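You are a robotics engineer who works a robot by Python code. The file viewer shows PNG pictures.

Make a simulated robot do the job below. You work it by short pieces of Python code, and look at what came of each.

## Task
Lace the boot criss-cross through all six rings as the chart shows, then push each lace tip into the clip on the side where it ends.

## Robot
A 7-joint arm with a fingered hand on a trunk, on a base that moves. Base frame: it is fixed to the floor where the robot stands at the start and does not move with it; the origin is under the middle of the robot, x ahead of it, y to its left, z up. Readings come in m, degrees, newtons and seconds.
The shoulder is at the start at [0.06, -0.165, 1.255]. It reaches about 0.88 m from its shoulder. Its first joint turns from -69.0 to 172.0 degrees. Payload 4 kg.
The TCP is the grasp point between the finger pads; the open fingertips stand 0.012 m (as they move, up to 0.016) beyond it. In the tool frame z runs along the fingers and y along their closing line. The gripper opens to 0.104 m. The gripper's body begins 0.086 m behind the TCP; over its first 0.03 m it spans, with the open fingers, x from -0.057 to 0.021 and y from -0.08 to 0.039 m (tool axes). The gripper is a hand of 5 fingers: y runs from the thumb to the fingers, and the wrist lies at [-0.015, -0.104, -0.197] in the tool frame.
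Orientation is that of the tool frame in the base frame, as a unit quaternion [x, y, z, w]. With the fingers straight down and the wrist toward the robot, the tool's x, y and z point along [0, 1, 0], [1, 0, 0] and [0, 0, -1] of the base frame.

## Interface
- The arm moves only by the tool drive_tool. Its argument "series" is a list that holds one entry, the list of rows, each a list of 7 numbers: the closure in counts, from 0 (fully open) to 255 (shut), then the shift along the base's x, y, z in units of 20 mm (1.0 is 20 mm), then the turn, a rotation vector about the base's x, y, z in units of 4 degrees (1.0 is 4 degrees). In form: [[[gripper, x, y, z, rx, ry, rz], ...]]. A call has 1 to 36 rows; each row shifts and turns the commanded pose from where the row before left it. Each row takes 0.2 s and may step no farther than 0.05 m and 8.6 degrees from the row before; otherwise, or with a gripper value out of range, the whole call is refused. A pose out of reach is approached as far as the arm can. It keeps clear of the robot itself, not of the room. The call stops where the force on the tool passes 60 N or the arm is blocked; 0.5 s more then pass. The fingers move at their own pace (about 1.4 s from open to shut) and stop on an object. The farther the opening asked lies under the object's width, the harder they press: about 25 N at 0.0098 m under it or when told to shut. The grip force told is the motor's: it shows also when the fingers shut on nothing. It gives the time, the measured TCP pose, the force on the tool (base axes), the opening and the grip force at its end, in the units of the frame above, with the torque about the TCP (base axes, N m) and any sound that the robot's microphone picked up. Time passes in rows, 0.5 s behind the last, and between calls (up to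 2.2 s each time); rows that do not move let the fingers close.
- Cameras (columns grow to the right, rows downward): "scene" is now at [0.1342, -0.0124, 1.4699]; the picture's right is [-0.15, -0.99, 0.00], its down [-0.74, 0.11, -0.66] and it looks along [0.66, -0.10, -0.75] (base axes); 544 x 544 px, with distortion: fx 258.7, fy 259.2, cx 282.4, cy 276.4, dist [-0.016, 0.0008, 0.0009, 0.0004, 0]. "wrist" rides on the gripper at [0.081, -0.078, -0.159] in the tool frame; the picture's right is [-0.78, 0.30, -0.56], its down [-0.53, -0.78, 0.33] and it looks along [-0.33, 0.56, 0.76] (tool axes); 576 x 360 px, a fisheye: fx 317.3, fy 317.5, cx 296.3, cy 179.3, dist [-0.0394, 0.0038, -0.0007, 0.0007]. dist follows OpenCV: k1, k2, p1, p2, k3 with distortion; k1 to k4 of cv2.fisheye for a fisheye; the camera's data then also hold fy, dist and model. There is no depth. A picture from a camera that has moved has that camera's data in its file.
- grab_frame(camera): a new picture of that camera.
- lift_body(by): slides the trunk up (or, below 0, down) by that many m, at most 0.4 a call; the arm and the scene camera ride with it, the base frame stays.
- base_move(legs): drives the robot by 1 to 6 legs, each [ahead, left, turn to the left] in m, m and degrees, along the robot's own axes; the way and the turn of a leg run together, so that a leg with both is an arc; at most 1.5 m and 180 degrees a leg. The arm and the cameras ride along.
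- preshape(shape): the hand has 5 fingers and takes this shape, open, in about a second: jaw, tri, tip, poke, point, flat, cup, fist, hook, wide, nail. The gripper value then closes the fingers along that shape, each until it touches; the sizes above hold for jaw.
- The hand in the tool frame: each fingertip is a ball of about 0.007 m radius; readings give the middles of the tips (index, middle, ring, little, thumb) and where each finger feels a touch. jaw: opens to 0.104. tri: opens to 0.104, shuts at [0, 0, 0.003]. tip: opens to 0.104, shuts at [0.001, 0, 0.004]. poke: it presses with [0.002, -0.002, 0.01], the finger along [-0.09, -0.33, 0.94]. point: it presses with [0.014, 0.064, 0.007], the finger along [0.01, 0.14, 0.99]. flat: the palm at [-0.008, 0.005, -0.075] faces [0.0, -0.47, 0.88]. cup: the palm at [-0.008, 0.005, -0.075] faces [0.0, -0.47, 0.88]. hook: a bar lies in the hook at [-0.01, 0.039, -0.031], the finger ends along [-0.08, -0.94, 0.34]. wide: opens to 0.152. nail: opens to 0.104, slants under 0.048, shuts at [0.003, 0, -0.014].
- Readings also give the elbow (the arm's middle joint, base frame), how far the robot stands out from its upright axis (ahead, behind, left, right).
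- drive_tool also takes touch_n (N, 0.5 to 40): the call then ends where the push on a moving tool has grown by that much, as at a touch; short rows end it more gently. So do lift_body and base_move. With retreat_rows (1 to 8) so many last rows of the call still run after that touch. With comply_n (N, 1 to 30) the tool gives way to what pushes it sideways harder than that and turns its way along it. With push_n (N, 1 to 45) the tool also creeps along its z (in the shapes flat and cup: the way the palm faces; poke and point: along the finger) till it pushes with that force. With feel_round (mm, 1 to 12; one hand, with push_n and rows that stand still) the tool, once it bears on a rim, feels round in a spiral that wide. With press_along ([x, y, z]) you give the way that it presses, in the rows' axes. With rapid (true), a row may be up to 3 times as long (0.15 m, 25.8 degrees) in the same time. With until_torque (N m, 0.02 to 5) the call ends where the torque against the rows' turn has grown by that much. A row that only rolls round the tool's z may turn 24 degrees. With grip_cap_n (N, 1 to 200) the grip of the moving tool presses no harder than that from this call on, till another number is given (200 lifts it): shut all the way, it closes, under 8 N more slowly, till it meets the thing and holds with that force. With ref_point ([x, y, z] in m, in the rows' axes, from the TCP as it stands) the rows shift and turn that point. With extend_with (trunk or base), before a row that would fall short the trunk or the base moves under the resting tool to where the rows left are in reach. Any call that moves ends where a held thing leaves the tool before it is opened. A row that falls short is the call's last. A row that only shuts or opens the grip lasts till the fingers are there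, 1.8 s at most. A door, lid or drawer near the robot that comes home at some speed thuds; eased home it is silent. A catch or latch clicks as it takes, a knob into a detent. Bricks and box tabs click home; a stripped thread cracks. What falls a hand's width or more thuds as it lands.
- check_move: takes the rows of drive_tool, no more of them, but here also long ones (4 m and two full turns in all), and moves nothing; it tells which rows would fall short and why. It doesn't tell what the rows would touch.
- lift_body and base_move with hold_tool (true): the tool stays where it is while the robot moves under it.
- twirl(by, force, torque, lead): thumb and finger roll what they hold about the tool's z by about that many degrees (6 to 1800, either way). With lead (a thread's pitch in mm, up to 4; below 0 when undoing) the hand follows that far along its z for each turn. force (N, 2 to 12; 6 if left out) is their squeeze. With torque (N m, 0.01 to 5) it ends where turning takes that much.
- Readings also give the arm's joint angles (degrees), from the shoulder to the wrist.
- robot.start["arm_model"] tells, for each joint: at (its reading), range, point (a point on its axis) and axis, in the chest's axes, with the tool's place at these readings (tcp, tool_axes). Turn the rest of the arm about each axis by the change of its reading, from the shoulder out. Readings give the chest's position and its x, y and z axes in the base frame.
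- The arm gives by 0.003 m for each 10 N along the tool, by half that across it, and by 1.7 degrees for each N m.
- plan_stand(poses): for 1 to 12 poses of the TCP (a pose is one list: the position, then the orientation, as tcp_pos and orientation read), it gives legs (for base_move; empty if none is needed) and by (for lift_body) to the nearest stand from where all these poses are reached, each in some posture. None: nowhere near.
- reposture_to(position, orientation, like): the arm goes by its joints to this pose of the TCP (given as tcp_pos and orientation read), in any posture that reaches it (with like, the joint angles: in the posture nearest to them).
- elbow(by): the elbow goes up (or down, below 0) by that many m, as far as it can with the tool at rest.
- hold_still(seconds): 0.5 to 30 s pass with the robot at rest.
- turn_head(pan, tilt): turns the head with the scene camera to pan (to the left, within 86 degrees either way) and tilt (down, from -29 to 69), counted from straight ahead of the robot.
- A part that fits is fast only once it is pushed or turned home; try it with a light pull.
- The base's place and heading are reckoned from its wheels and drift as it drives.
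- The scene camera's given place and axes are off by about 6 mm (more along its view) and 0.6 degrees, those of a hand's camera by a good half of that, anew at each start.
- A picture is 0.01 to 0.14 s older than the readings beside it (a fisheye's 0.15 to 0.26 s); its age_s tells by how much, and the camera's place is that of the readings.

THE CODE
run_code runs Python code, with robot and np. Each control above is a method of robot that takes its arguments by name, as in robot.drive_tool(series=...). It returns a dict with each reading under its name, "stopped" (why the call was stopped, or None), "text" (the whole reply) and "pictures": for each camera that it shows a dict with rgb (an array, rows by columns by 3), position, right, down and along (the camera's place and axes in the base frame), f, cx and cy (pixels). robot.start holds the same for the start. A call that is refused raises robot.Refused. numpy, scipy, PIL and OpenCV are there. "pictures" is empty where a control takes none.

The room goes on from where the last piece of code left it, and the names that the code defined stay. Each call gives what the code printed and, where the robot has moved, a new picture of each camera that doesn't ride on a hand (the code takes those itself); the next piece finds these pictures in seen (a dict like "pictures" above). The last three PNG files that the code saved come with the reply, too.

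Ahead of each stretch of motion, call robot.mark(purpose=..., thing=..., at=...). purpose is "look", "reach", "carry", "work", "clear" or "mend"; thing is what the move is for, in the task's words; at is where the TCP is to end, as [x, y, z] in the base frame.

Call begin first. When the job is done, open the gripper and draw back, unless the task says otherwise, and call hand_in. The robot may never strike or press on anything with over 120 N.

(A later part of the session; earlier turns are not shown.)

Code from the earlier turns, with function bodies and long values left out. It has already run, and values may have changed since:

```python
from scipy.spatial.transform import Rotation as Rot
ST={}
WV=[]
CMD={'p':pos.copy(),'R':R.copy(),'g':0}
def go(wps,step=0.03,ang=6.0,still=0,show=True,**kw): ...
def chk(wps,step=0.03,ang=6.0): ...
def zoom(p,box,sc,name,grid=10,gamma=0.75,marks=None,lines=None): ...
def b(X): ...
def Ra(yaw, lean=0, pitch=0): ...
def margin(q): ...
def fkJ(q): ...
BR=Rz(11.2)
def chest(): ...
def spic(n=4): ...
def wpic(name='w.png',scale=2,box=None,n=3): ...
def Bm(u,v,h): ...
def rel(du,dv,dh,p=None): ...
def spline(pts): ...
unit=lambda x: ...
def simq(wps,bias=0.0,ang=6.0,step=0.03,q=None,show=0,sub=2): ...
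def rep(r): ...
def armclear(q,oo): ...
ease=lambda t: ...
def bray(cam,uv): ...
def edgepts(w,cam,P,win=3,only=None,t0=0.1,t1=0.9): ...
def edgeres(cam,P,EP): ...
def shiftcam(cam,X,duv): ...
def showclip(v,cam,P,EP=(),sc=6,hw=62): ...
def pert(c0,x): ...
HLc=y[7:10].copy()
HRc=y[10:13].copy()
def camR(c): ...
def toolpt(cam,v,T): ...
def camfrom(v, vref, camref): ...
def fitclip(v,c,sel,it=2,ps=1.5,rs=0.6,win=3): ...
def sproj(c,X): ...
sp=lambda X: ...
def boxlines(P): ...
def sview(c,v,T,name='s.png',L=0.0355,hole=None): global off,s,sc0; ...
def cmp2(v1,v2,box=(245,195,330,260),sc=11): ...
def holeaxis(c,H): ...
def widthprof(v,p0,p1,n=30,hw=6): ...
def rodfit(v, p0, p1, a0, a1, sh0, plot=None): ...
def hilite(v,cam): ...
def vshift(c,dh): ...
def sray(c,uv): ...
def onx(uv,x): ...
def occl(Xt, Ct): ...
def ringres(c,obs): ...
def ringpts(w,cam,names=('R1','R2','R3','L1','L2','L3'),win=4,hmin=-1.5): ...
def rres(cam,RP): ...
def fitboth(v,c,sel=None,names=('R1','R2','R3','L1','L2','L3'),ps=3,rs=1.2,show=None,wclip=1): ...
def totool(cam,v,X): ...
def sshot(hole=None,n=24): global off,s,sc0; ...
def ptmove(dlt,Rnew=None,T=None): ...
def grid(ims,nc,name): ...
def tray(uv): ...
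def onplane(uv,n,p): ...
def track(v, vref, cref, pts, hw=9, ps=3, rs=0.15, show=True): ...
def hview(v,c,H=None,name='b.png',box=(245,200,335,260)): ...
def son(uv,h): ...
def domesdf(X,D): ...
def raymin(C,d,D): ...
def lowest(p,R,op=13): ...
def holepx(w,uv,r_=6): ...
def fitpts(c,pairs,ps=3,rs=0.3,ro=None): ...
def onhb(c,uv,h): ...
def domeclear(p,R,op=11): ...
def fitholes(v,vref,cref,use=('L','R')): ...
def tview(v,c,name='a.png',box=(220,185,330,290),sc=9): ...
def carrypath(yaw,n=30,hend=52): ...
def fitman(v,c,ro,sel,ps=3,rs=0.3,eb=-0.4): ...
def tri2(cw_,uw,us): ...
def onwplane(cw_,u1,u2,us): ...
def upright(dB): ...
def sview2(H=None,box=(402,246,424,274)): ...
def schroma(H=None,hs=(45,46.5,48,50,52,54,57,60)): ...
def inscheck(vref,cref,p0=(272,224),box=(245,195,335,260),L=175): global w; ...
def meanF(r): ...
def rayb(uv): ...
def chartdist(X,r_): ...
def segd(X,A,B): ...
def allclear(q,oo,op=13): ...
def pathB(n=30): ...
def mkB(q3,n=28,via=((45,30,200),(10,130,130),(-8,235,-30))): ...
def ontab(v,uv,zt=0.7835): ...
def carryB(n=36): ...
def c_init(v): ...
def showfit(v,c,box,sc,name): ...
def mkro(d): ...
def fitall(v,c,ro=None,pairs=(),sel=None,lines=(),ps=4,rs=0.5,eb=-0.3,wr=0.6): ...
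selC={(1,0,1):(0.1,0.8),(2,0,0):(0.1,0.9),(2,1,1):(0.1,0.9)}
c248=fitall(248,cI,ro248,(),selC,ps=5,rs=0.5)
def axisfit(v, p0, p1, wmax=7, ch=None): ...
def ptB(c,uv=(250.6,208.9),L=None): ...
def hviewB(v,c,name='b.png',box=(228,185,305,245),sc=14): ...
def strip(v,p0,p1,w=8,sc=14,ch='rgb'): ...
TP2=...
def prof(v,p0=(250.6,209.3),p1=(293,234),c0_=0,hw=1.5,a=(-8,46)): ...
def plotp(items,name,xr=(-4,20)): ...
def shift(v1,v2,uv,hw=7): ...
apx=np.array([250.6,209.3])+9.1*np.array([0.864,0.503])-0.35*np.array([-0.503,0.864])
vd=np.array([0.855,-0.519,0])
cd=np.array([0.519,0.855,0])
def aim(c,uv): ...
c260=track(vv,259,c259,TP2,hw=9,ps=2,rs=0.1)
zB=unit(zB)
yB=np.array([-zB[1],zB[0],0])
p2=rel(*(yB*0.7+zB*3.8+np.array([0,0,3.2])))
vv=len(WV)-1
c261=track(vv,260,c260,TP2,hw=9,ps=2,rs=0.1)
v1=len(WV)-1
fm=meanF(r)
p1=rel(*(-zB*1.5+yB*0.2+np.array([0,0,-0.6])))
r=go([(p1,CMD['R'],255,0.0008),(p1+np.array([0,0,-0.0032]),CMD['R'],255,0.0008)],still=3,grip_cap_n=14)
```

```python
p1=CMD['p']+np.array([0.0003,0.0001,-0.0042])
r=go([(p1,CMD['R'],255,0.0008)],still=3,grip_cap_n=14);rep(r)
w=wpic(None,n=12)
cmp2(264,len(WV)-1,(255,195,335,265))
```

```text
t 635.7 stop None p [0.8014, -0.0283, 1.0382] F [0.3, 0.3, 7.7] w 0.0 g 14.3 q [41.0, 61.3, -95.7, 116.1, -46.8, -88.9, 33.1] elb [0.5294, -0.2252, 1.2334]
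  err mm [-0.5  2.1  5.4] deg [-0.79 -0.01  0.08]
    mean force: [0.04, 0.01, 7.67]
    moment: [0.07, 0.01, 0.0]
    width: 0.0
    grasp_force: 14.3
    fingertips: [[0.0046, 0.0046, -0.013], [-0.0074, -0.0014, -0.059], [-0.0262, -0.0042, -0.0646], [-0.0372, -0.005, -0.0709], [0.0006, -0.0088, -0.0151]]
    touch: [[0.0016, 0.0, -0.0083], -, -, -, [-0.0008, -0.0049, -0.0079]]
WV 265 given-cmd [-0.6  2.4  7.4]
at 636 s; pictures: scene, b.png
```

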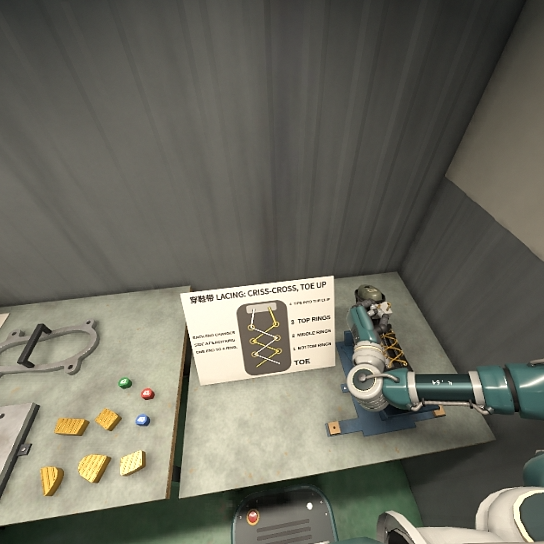

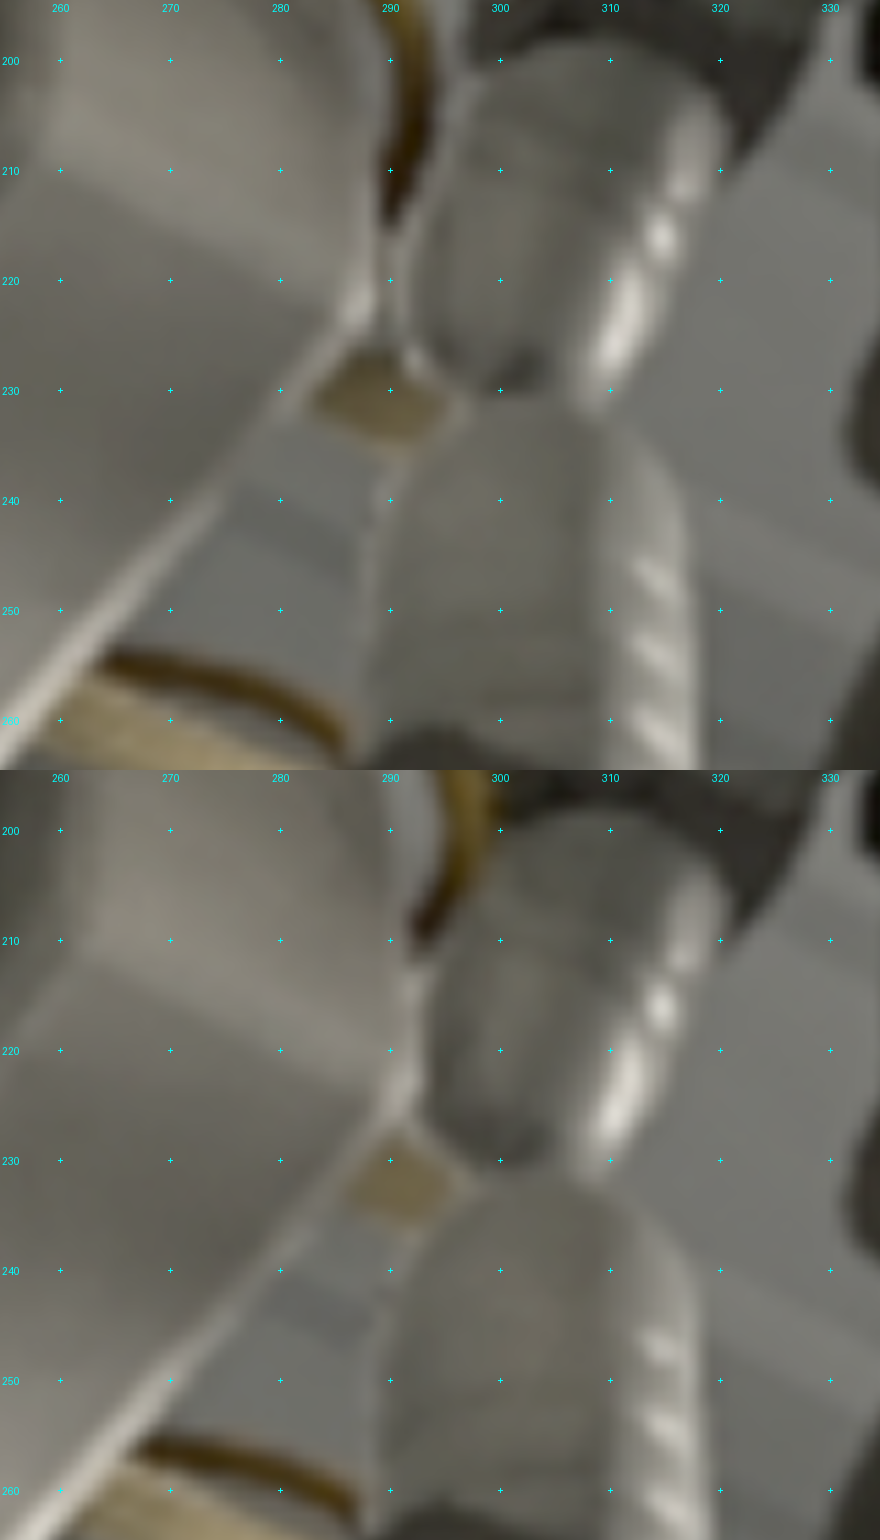

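```python
p1=rel(0,0,3.2);p2=rel(*(-zB*7+np.array([0,0,6.5])));p3=rel(*(-zB*22+np.array([0,0,20])))
robot.mark(purpose="clear",thing="left lace tip in its clip",at=[float(x) for x in p3])
r=go([(p1,CMD['R'],255,0.0016),(p1,CMD['R'],228),(p1,CMD['R'],224),(p2,CMD['R'],218,0.004),(p3,CMD['R'],200,0.007)],still=1);rep(r)
w=wpic('w.png',n=30);vv=len(WV)-1
zoom(WV[vv],(170,150,320,300),7,'b.png',gamma=0.7)
```

```text
t 638.2 stop None p [0.7864, -0.0115, 1.056] F [0.6, 0.3, -1.1] w 0.0221 g 0.0 q [41.7, 60.8, -96.5, 121.0, -46.4, -92.6, 29.4] elb [0.532, -0.2216, 1.2321]
  err mm [-0.   3.2  3.2] deg [-0.81  0.35  0.09]
    moment: [-0.02, 0.01, -0.02]
    width: 0.0221
    grasp_force: 0.0
    fingertips: [[0.0029, 0.0197, -0.0134], [-0.0093, -0.0038, -0.0472], [-0.0248, -0.0064, -0.0546], [-0.0362, -0.0089, -0.0617], [0.0015, -0.0183, -0.015]]
WV 266 given-cmd [-0.6  1.8  4.6]
at 638 s; pictures: scene, w.png, b.png
```

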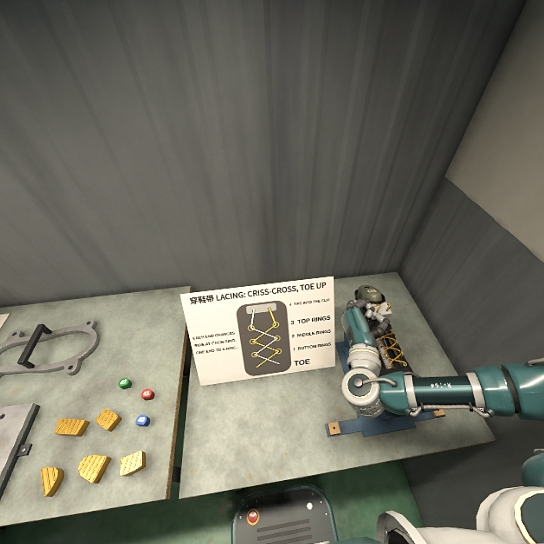

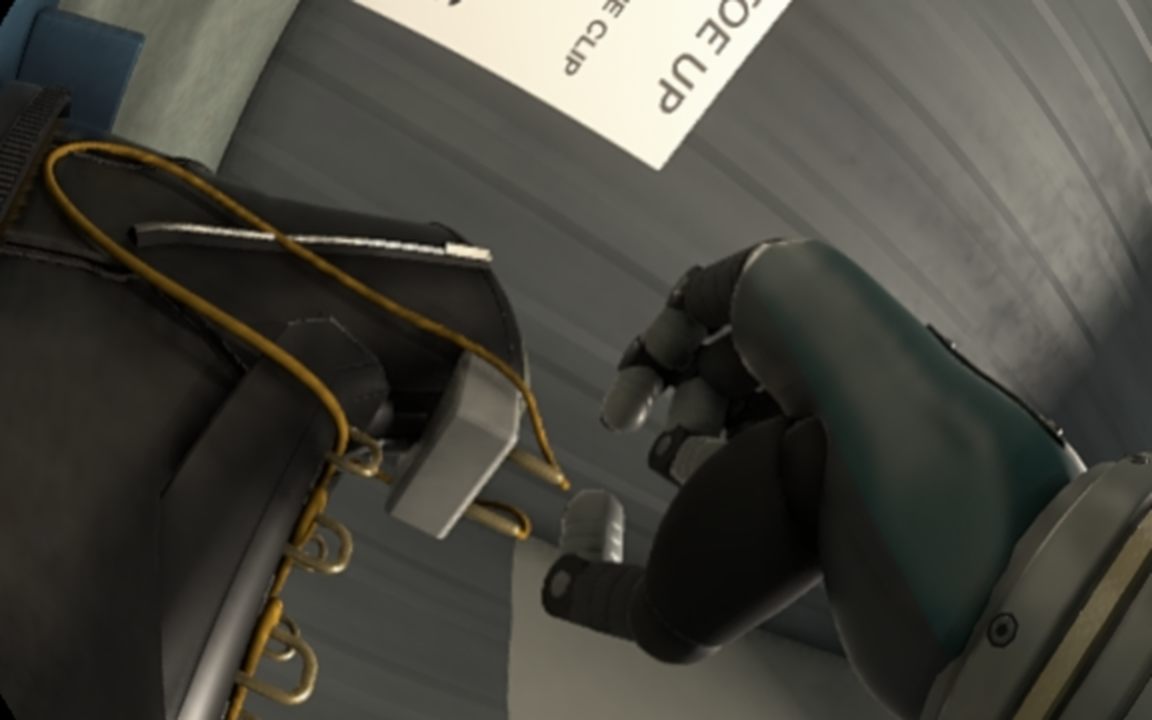

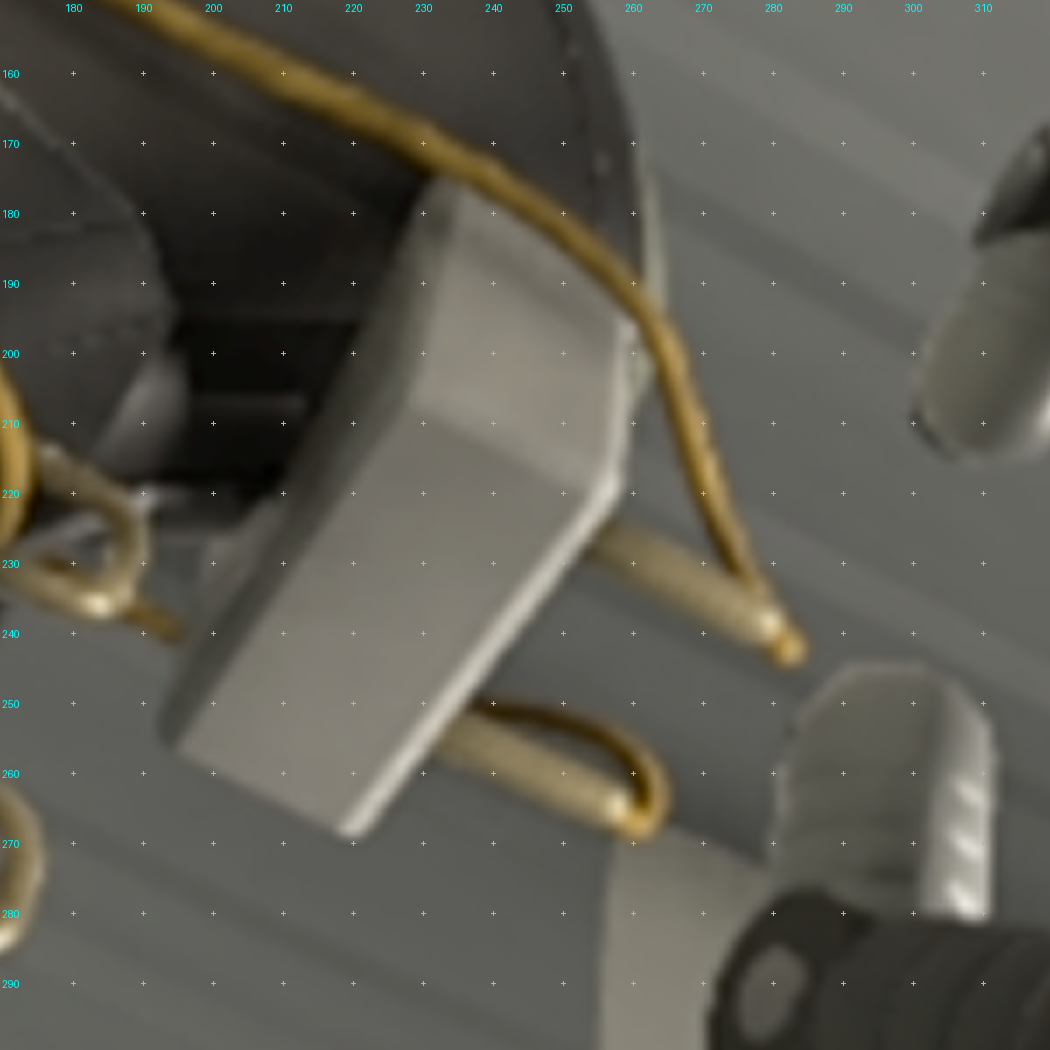

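```python
cI=camfrom(vv,261,c261)
c266=fitall(vv,cI,None,(),selC,ps=1.5,rs=0.2,eb=-0.7)
for nm,uv,H in (('B',(279.5,238.3),HLc),('A',(257.8,264.5),HRc)):
    C,D=bray(c266,uv);t_=((H[:2]-C[:2])@D[0][:2])/(D[0][:2]@D[0][:2]);print(nm,np.round(C+D[0]*t_,2))
C,D=bray(c248,(246.7,250));t_=((HRc[:2]-C[:2])@D[0][:2])/(D[0][:2]@D[0][:2]);print('A in 248',np.round(C+D[0]*t_,2))
showfit(vv,c266,(100,150,320,360),5,'b.png')
```

```text
dx [-1.5   0.59 -5.3 ] rot [-0.1   0.02 -0.02] eb -1.05 cam [-86.4 118.9  -8.6]
 edges {(2, 1, 1): (-1.02, 6), (1, 0, 1): (-1.0, 15), (2, 0, 0): (-1.16, 6)}
B [70.94 14.27 62.22]
A [ 70.92 -13.08  62.34]
A in 248 [ 70.46 -13.63  62.79]
at 638 s; pictures: b.png
```

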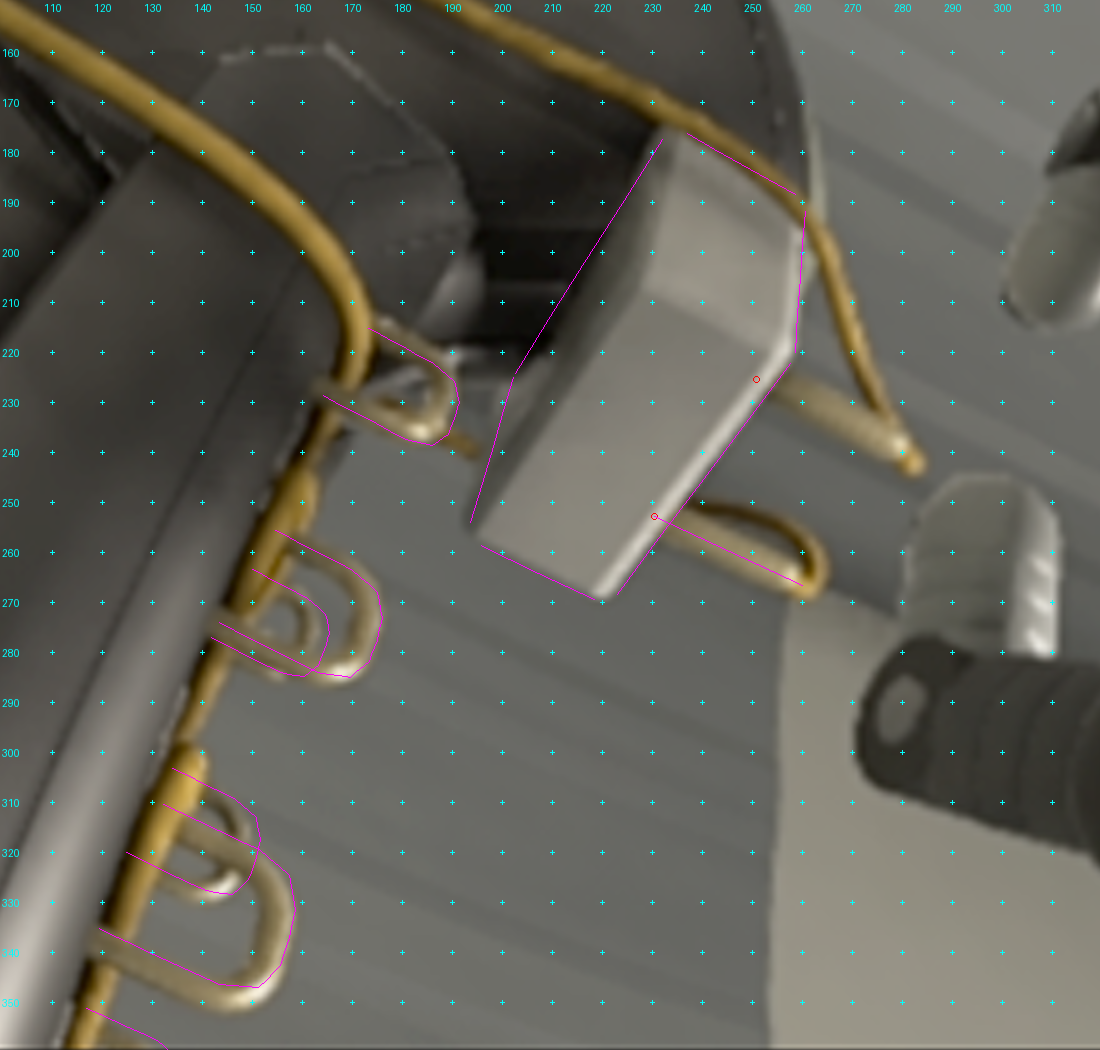

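```python
o,Rb_=chest();oo=o.copy()
Rf=Ra(30,-50,0);Pf=Bm(-10,110,215)
f=spline([CMD['p'],rel(-22,28,55),Pf]);rv=Rot.from_matrix(Rf@CMD['R'].T).as_rotvec();wp=[]
for t in np.linspace(0,1,13)[1:]:
    s_=0.4*t+0.6*t*t*(3-2*t);wp.append((f(s_),Rot.from_rotvec(rv*s_).as_matrix()@CMD['R'],float(200*max(0,1-max(0,t-0.15)/0.7))))
q_,em,Q=simq(wp,step=0.03);print(np.round(q_),em,[round(margin(q)) for q in Q],[allclear(q,oo)['boot'] for q in Q[::3]],armclear(q_,oo));chk(wp)
if em<0.002 and min(margin(q) for q in Q)>4:
    robot.mark(purpose="clear",thing="laced boot",at=[float(x) for x in Pf])
    r=go(wp,step=0.03,still=2,grip_cap_n=200);rep(r)
    w=wpic('w.png',n=12)
    s=spic(24);zoom(s,(330,270,450,420),7,'s.png',gamma=0.85,grid=0)
```

```text
[  59.   64.  -69.  144.   18. -108.   26.] 0.08064201169804865 [22, 18, 14, 10, 5, 1, 0, 0, 0, 0, 0, 0] [(49, 'cam'), (95, 'cam'), (158, 'palm'), (176, 'palm')] (275, 98)
12 would fall short: row 7, 8, 9, 10, 11, 12 (row 7: joint 4 at its end (1 is at the shoulder); short by 0.017 m and 3.0 degrees; the last pose is in reach with the trunk moved by -0.2 m; with extend_with the robot looks for a place from which the rows are in reach)
fingertips at the last pose, as now bent (base frame): [[0.704, 0.077, 1.21], [0.675, 0.075, 1.241], [0.675, 0.071, 1.259], [0.675, 0.068, 1.272], [0.675, 0.052, 1.212]]
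at 638 s; pictures: scene
```

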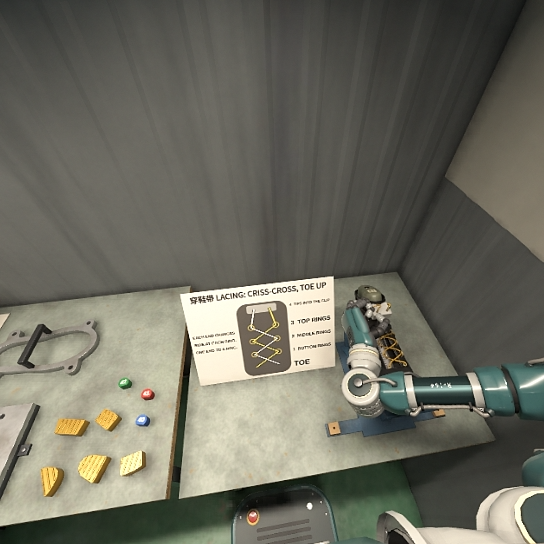

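```python
SC=b(robot.grab_frame(camera='scene')['pictures']['scene']['position']);print(np.round(SC))
def retreat(Pf,Rf):
    f=spline([CMD['p'],rel(-6,8,45),Pf]);rv=Rot.from_matrix(Rf@CMD['R'].T).as_rotvec();wp=[]
    for t in np.linspace(0,1,13)[1:]:
        s_=0.4*t+0.6*t*t*(3-2*t);a=max(0,s_-0.1)/0.9;wp.append((f(s_),Rot.from_rotvec(rv*a).as_matrix()@CMD['R'],float(200*max(0,1-max(0,t-0.2)/0.7))))
    return wp
def viewclear(q):
    p,R,J,P=fkJ(q);Pw=[b(oo+Rb_@x) for x in P];S=[(Pw[3]+(Pw[5]-Pw[3])*t,48) for t in np.linspace(0,1,10)]+[(Pw[5]+(b(oo+Rb_@p)-Pw[5])*t,48) for t in np.linspace(0,0.9,6)]
    return round(min(segd(X,SC,np.array(T_))-r_ for X,r_ in S for T_ in ((-50,0,0),(0,0,0),(70,0,55))))
res=[]
for P_ in ((60,-20,200),(80,0,230),(100,-30,200),(70,-60,200),(100,40,220),(60,-40,170)):
    for yaw,lean in ((50,-75),(65,-70),(80,-65),(50,-90),(70,-90),(90,-60)):
        wp=retreat(Bm(*P_),Ra(yaw,lean,0));q_,em,Q=simq(wp,step=0.03)
        mg=min(margin(q) for q in Q)
        if em<0.002 and mg>6: print(P_,yaw,lean,np.round(q_).astype(int),round(mg),'view',viewclear(q_),'wall',min(armclear(q,oo)[1] for q in Q))
```

```text
[-273.  306.  600.]
(60, -20, 200) 80 -65 [ 108  110 -121  125  -61   17   61] 8 view 57 wall 53
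(60, -20, 200) 50 -90 [ 52  91 -94 136 -50 -61  33] 8 view 31 wall 53
(60, -20, 200) 70 -90 [ 52 101 -94 128 -84 -40  66] 11 view 48 wall 53
(60, -20, 200) 90 -60 [ 112  107 -120  117  -47   33   49] 8 view 61 wall 53
(80, 0, 230) 80 -65 [ 53 104 -71 126 -20   5  31] 6 view 70 wall 53
(80, 0, 230) 70 -90 [ 56  99 -90 131 -72 -34  57] 9 view 51 wall 53
(80, 0, 230) 90 -60 [ 51 103 -65 119 -24  23  36] 7 view 74 wall 53
(100, -30, 200) 50 -75 [ 59  92 -86 133 -21 -45  26] 8 view 48 wall 53
(100, -30, 200) 65 -70 [ 60  99 -84 127 -27 -17  34] 8 view 71 wall 53
(100, -30, 200) 80 -65 [ 105  102 -119  118  -49   14   52] 8 view 79 wall 53
(100, -30, 200) 50 -90 [ 55  88 -91 130 -46 -56  32] 11 view 34 wall 55
(100, -30, 200) 70 -90 [ 55  96 -92 122 -82 -35  68] 12 view 62 wall 53
(100, -30, 200) 90 -60 [ 106   99 -117  110  -37   31   42] 9 view 83 wall 53
(70, -60, 200) 50 -75 [ 56 100 -87 134 -29 -40  34] 6 view 75 wall 53
(70, -60, 200) 65 -70 [ 64 106 -90 127 -50 -13  55] 7 view 85 wall 53
(70, -60, 200) 80 -65 [ 121  112 -128  117  -57   26   54] 8 view 90 wall 53
(70, -60, 200) 50 -90 [ 52  95 -93 131 -53 -54  40] 10 view 65 wall 53
(70, -60, 200) 70 -90 [ 52 102 -92 122 -93 -38  79] 11 view 82 wall 53
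(70, -60, 200) 90 -60 [ 124  108 -128  109  -47   41   46] 8 view 94 wall 53
(100, 40, 220) 80 -65 [ 35  98 -53 128  24  -4 -13] 7 view 53 wall 53
(100, 40, 220) 50 -90 [ 57  79 -90 137 -37 -67  18] 7 view -23 wall 65
(100, 40, 220) 70 -90 [ 57  91 -91 132 -60 -38  43] 10 view 16 wall 54
(100, 40, 220) 90 -60 [  1 107 -23 121  15  14   2] 7 view 63 wall 53
(60, -40, 170) 50 -75 [ 53  96 -90 135 -36 -47  37] 8 view 43 wall 53
(60, -40, 170) 65 -70 [ 58 103 -91 129 -55 -21  57] 8 view 50 wall 53
(60, -40, 170) 80 -65 [  42  105  -74  120 -137  -17  142] 9 view 56 wall 53
(60, -40, 170) 50 -90 [ 49  91 -96 131 -56 -61  39] 11 view 36 wall 54
(60, -40, 170) 70 -90 [ 49  98 -96 122 -90 -44  72] 13 view 47 wall 53
(60, -40, 170) 90 -60 [  19  107  -53  113 -158  -29  166] 6 view 59 wall 53
at 638 s; pictures: none, as the robot has not moved
```

```python
Pf=Bm(75,-28,198);wp=retreat(Pf,Ra(48,-88,0));q_,em,Q=simq(wp,step=0.03);print(np.round(q_),em,min(margin(q) for q in Q),viewclear(q_),min(armclear(q,oo)[1] for q in Q));chk(wp)
for w_ in wp[:5]: print(np.round(b(w_[0])),round(w_[2]))
robot.mark(purpose="clear",thing="laced boot",at=[float(x) for x in Pf])
r=go(wp,step=0.03,still=3);rep(r)
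w=wpic('w.png',n=12)
s=spic(30);zoom(s,(330,270,450,420),7,'s.png',gamma=0.85,grid=0)
```

```text
[ 53.  90. -92. 134. -44. -60.  31.] 1.242673893042483e-10 8.983844537188617 32 54
12 every row is in reach
fingertips at the last pose, as now bent (base frame): [[0.806, -0.041, 1.184], [0.765, -0.043, 1.198], [0.757, -0.042, 1.214], [0.751, -0.04, 1.225], [0.785, -0.072, 1.186]]
[62. 28. 73.] 200
[61. 31. 83.] 200
[59. 33. 96.] 186
[ 58.  34. 110.] 162
[ 58.  32. 124.] 138
t 641.3 stop None p [0.8085, -0.0643, 1.1873] F [-0.1, 0.1, -0.6] w 0.0969 g 0.1 q [50.8, 89.9, -89.2, 135.4, -43.0, -60.3, 29.0] elb [0.4425, -0.2969, 1.3623]
  err mm [0.3 1.5 2.7] deg [-1.02  0.13  0.15]
    mean force: [0.13, -0.11, 0.07]
    moment: [-0.04, 0.05, 0.0]
    width: 0.0969
    grasp_force: 0.1
    fingertips: [[0.0, 0.058, 0.0021], [-0.0093, -0.0038, -0.0472], [-0.0248, -0.0064, -0.0546], [-0.0362, -0.0089, -0.0617], [0.0001, -0.0587, 0.0006]]
WV 267 given-cmd [-0.5  2.   3.9]
at 644 s; pictures: scene, w.png, s.png
```

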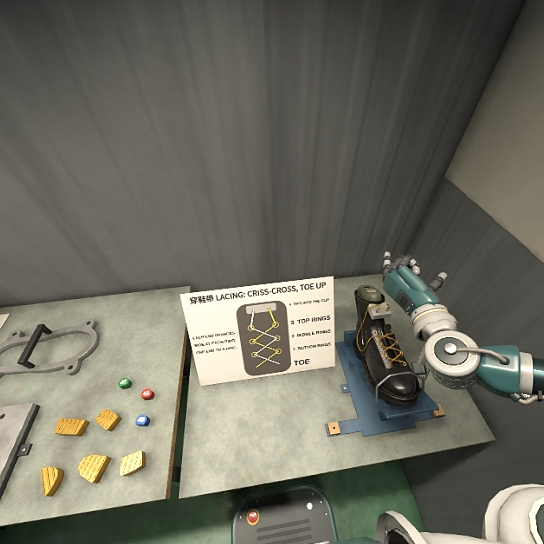

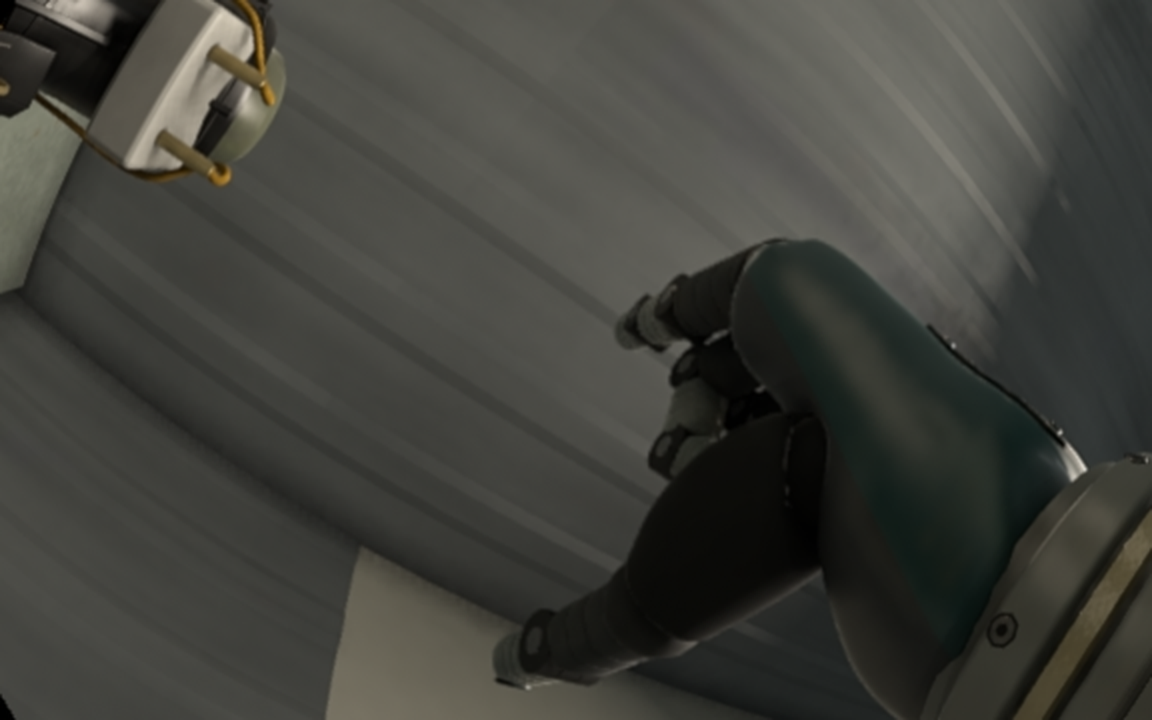

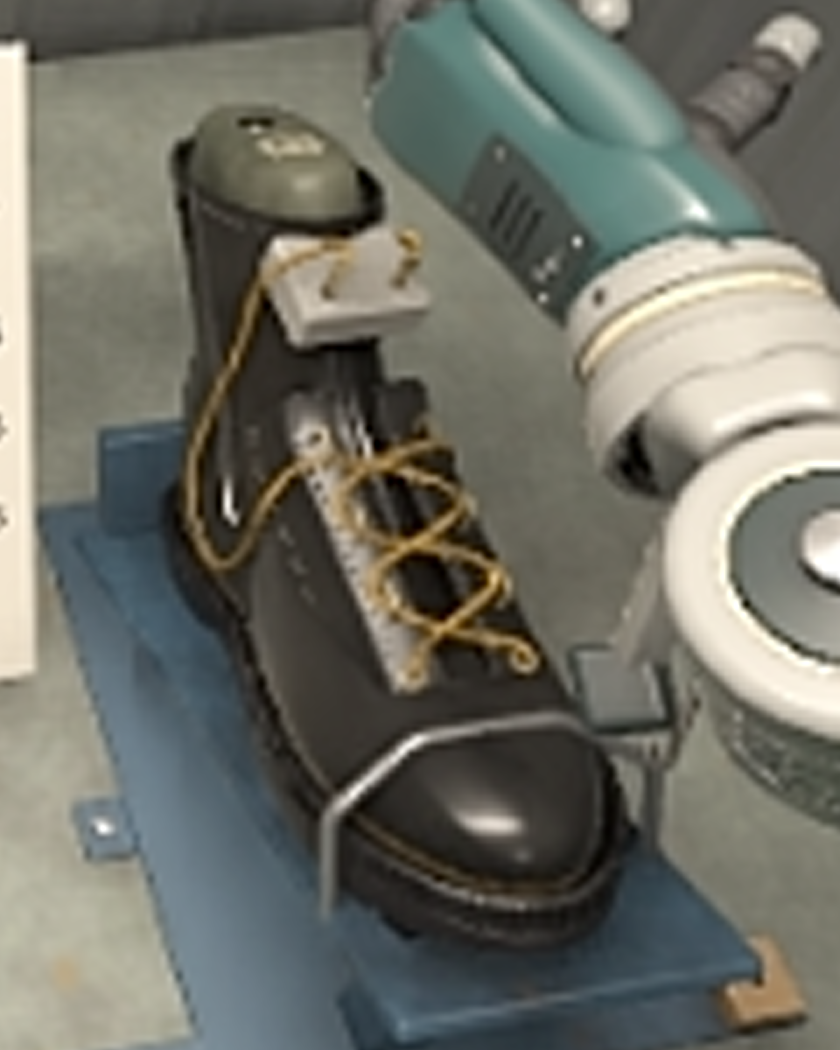

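Request:
hand_in()

```text
Handed in.
```

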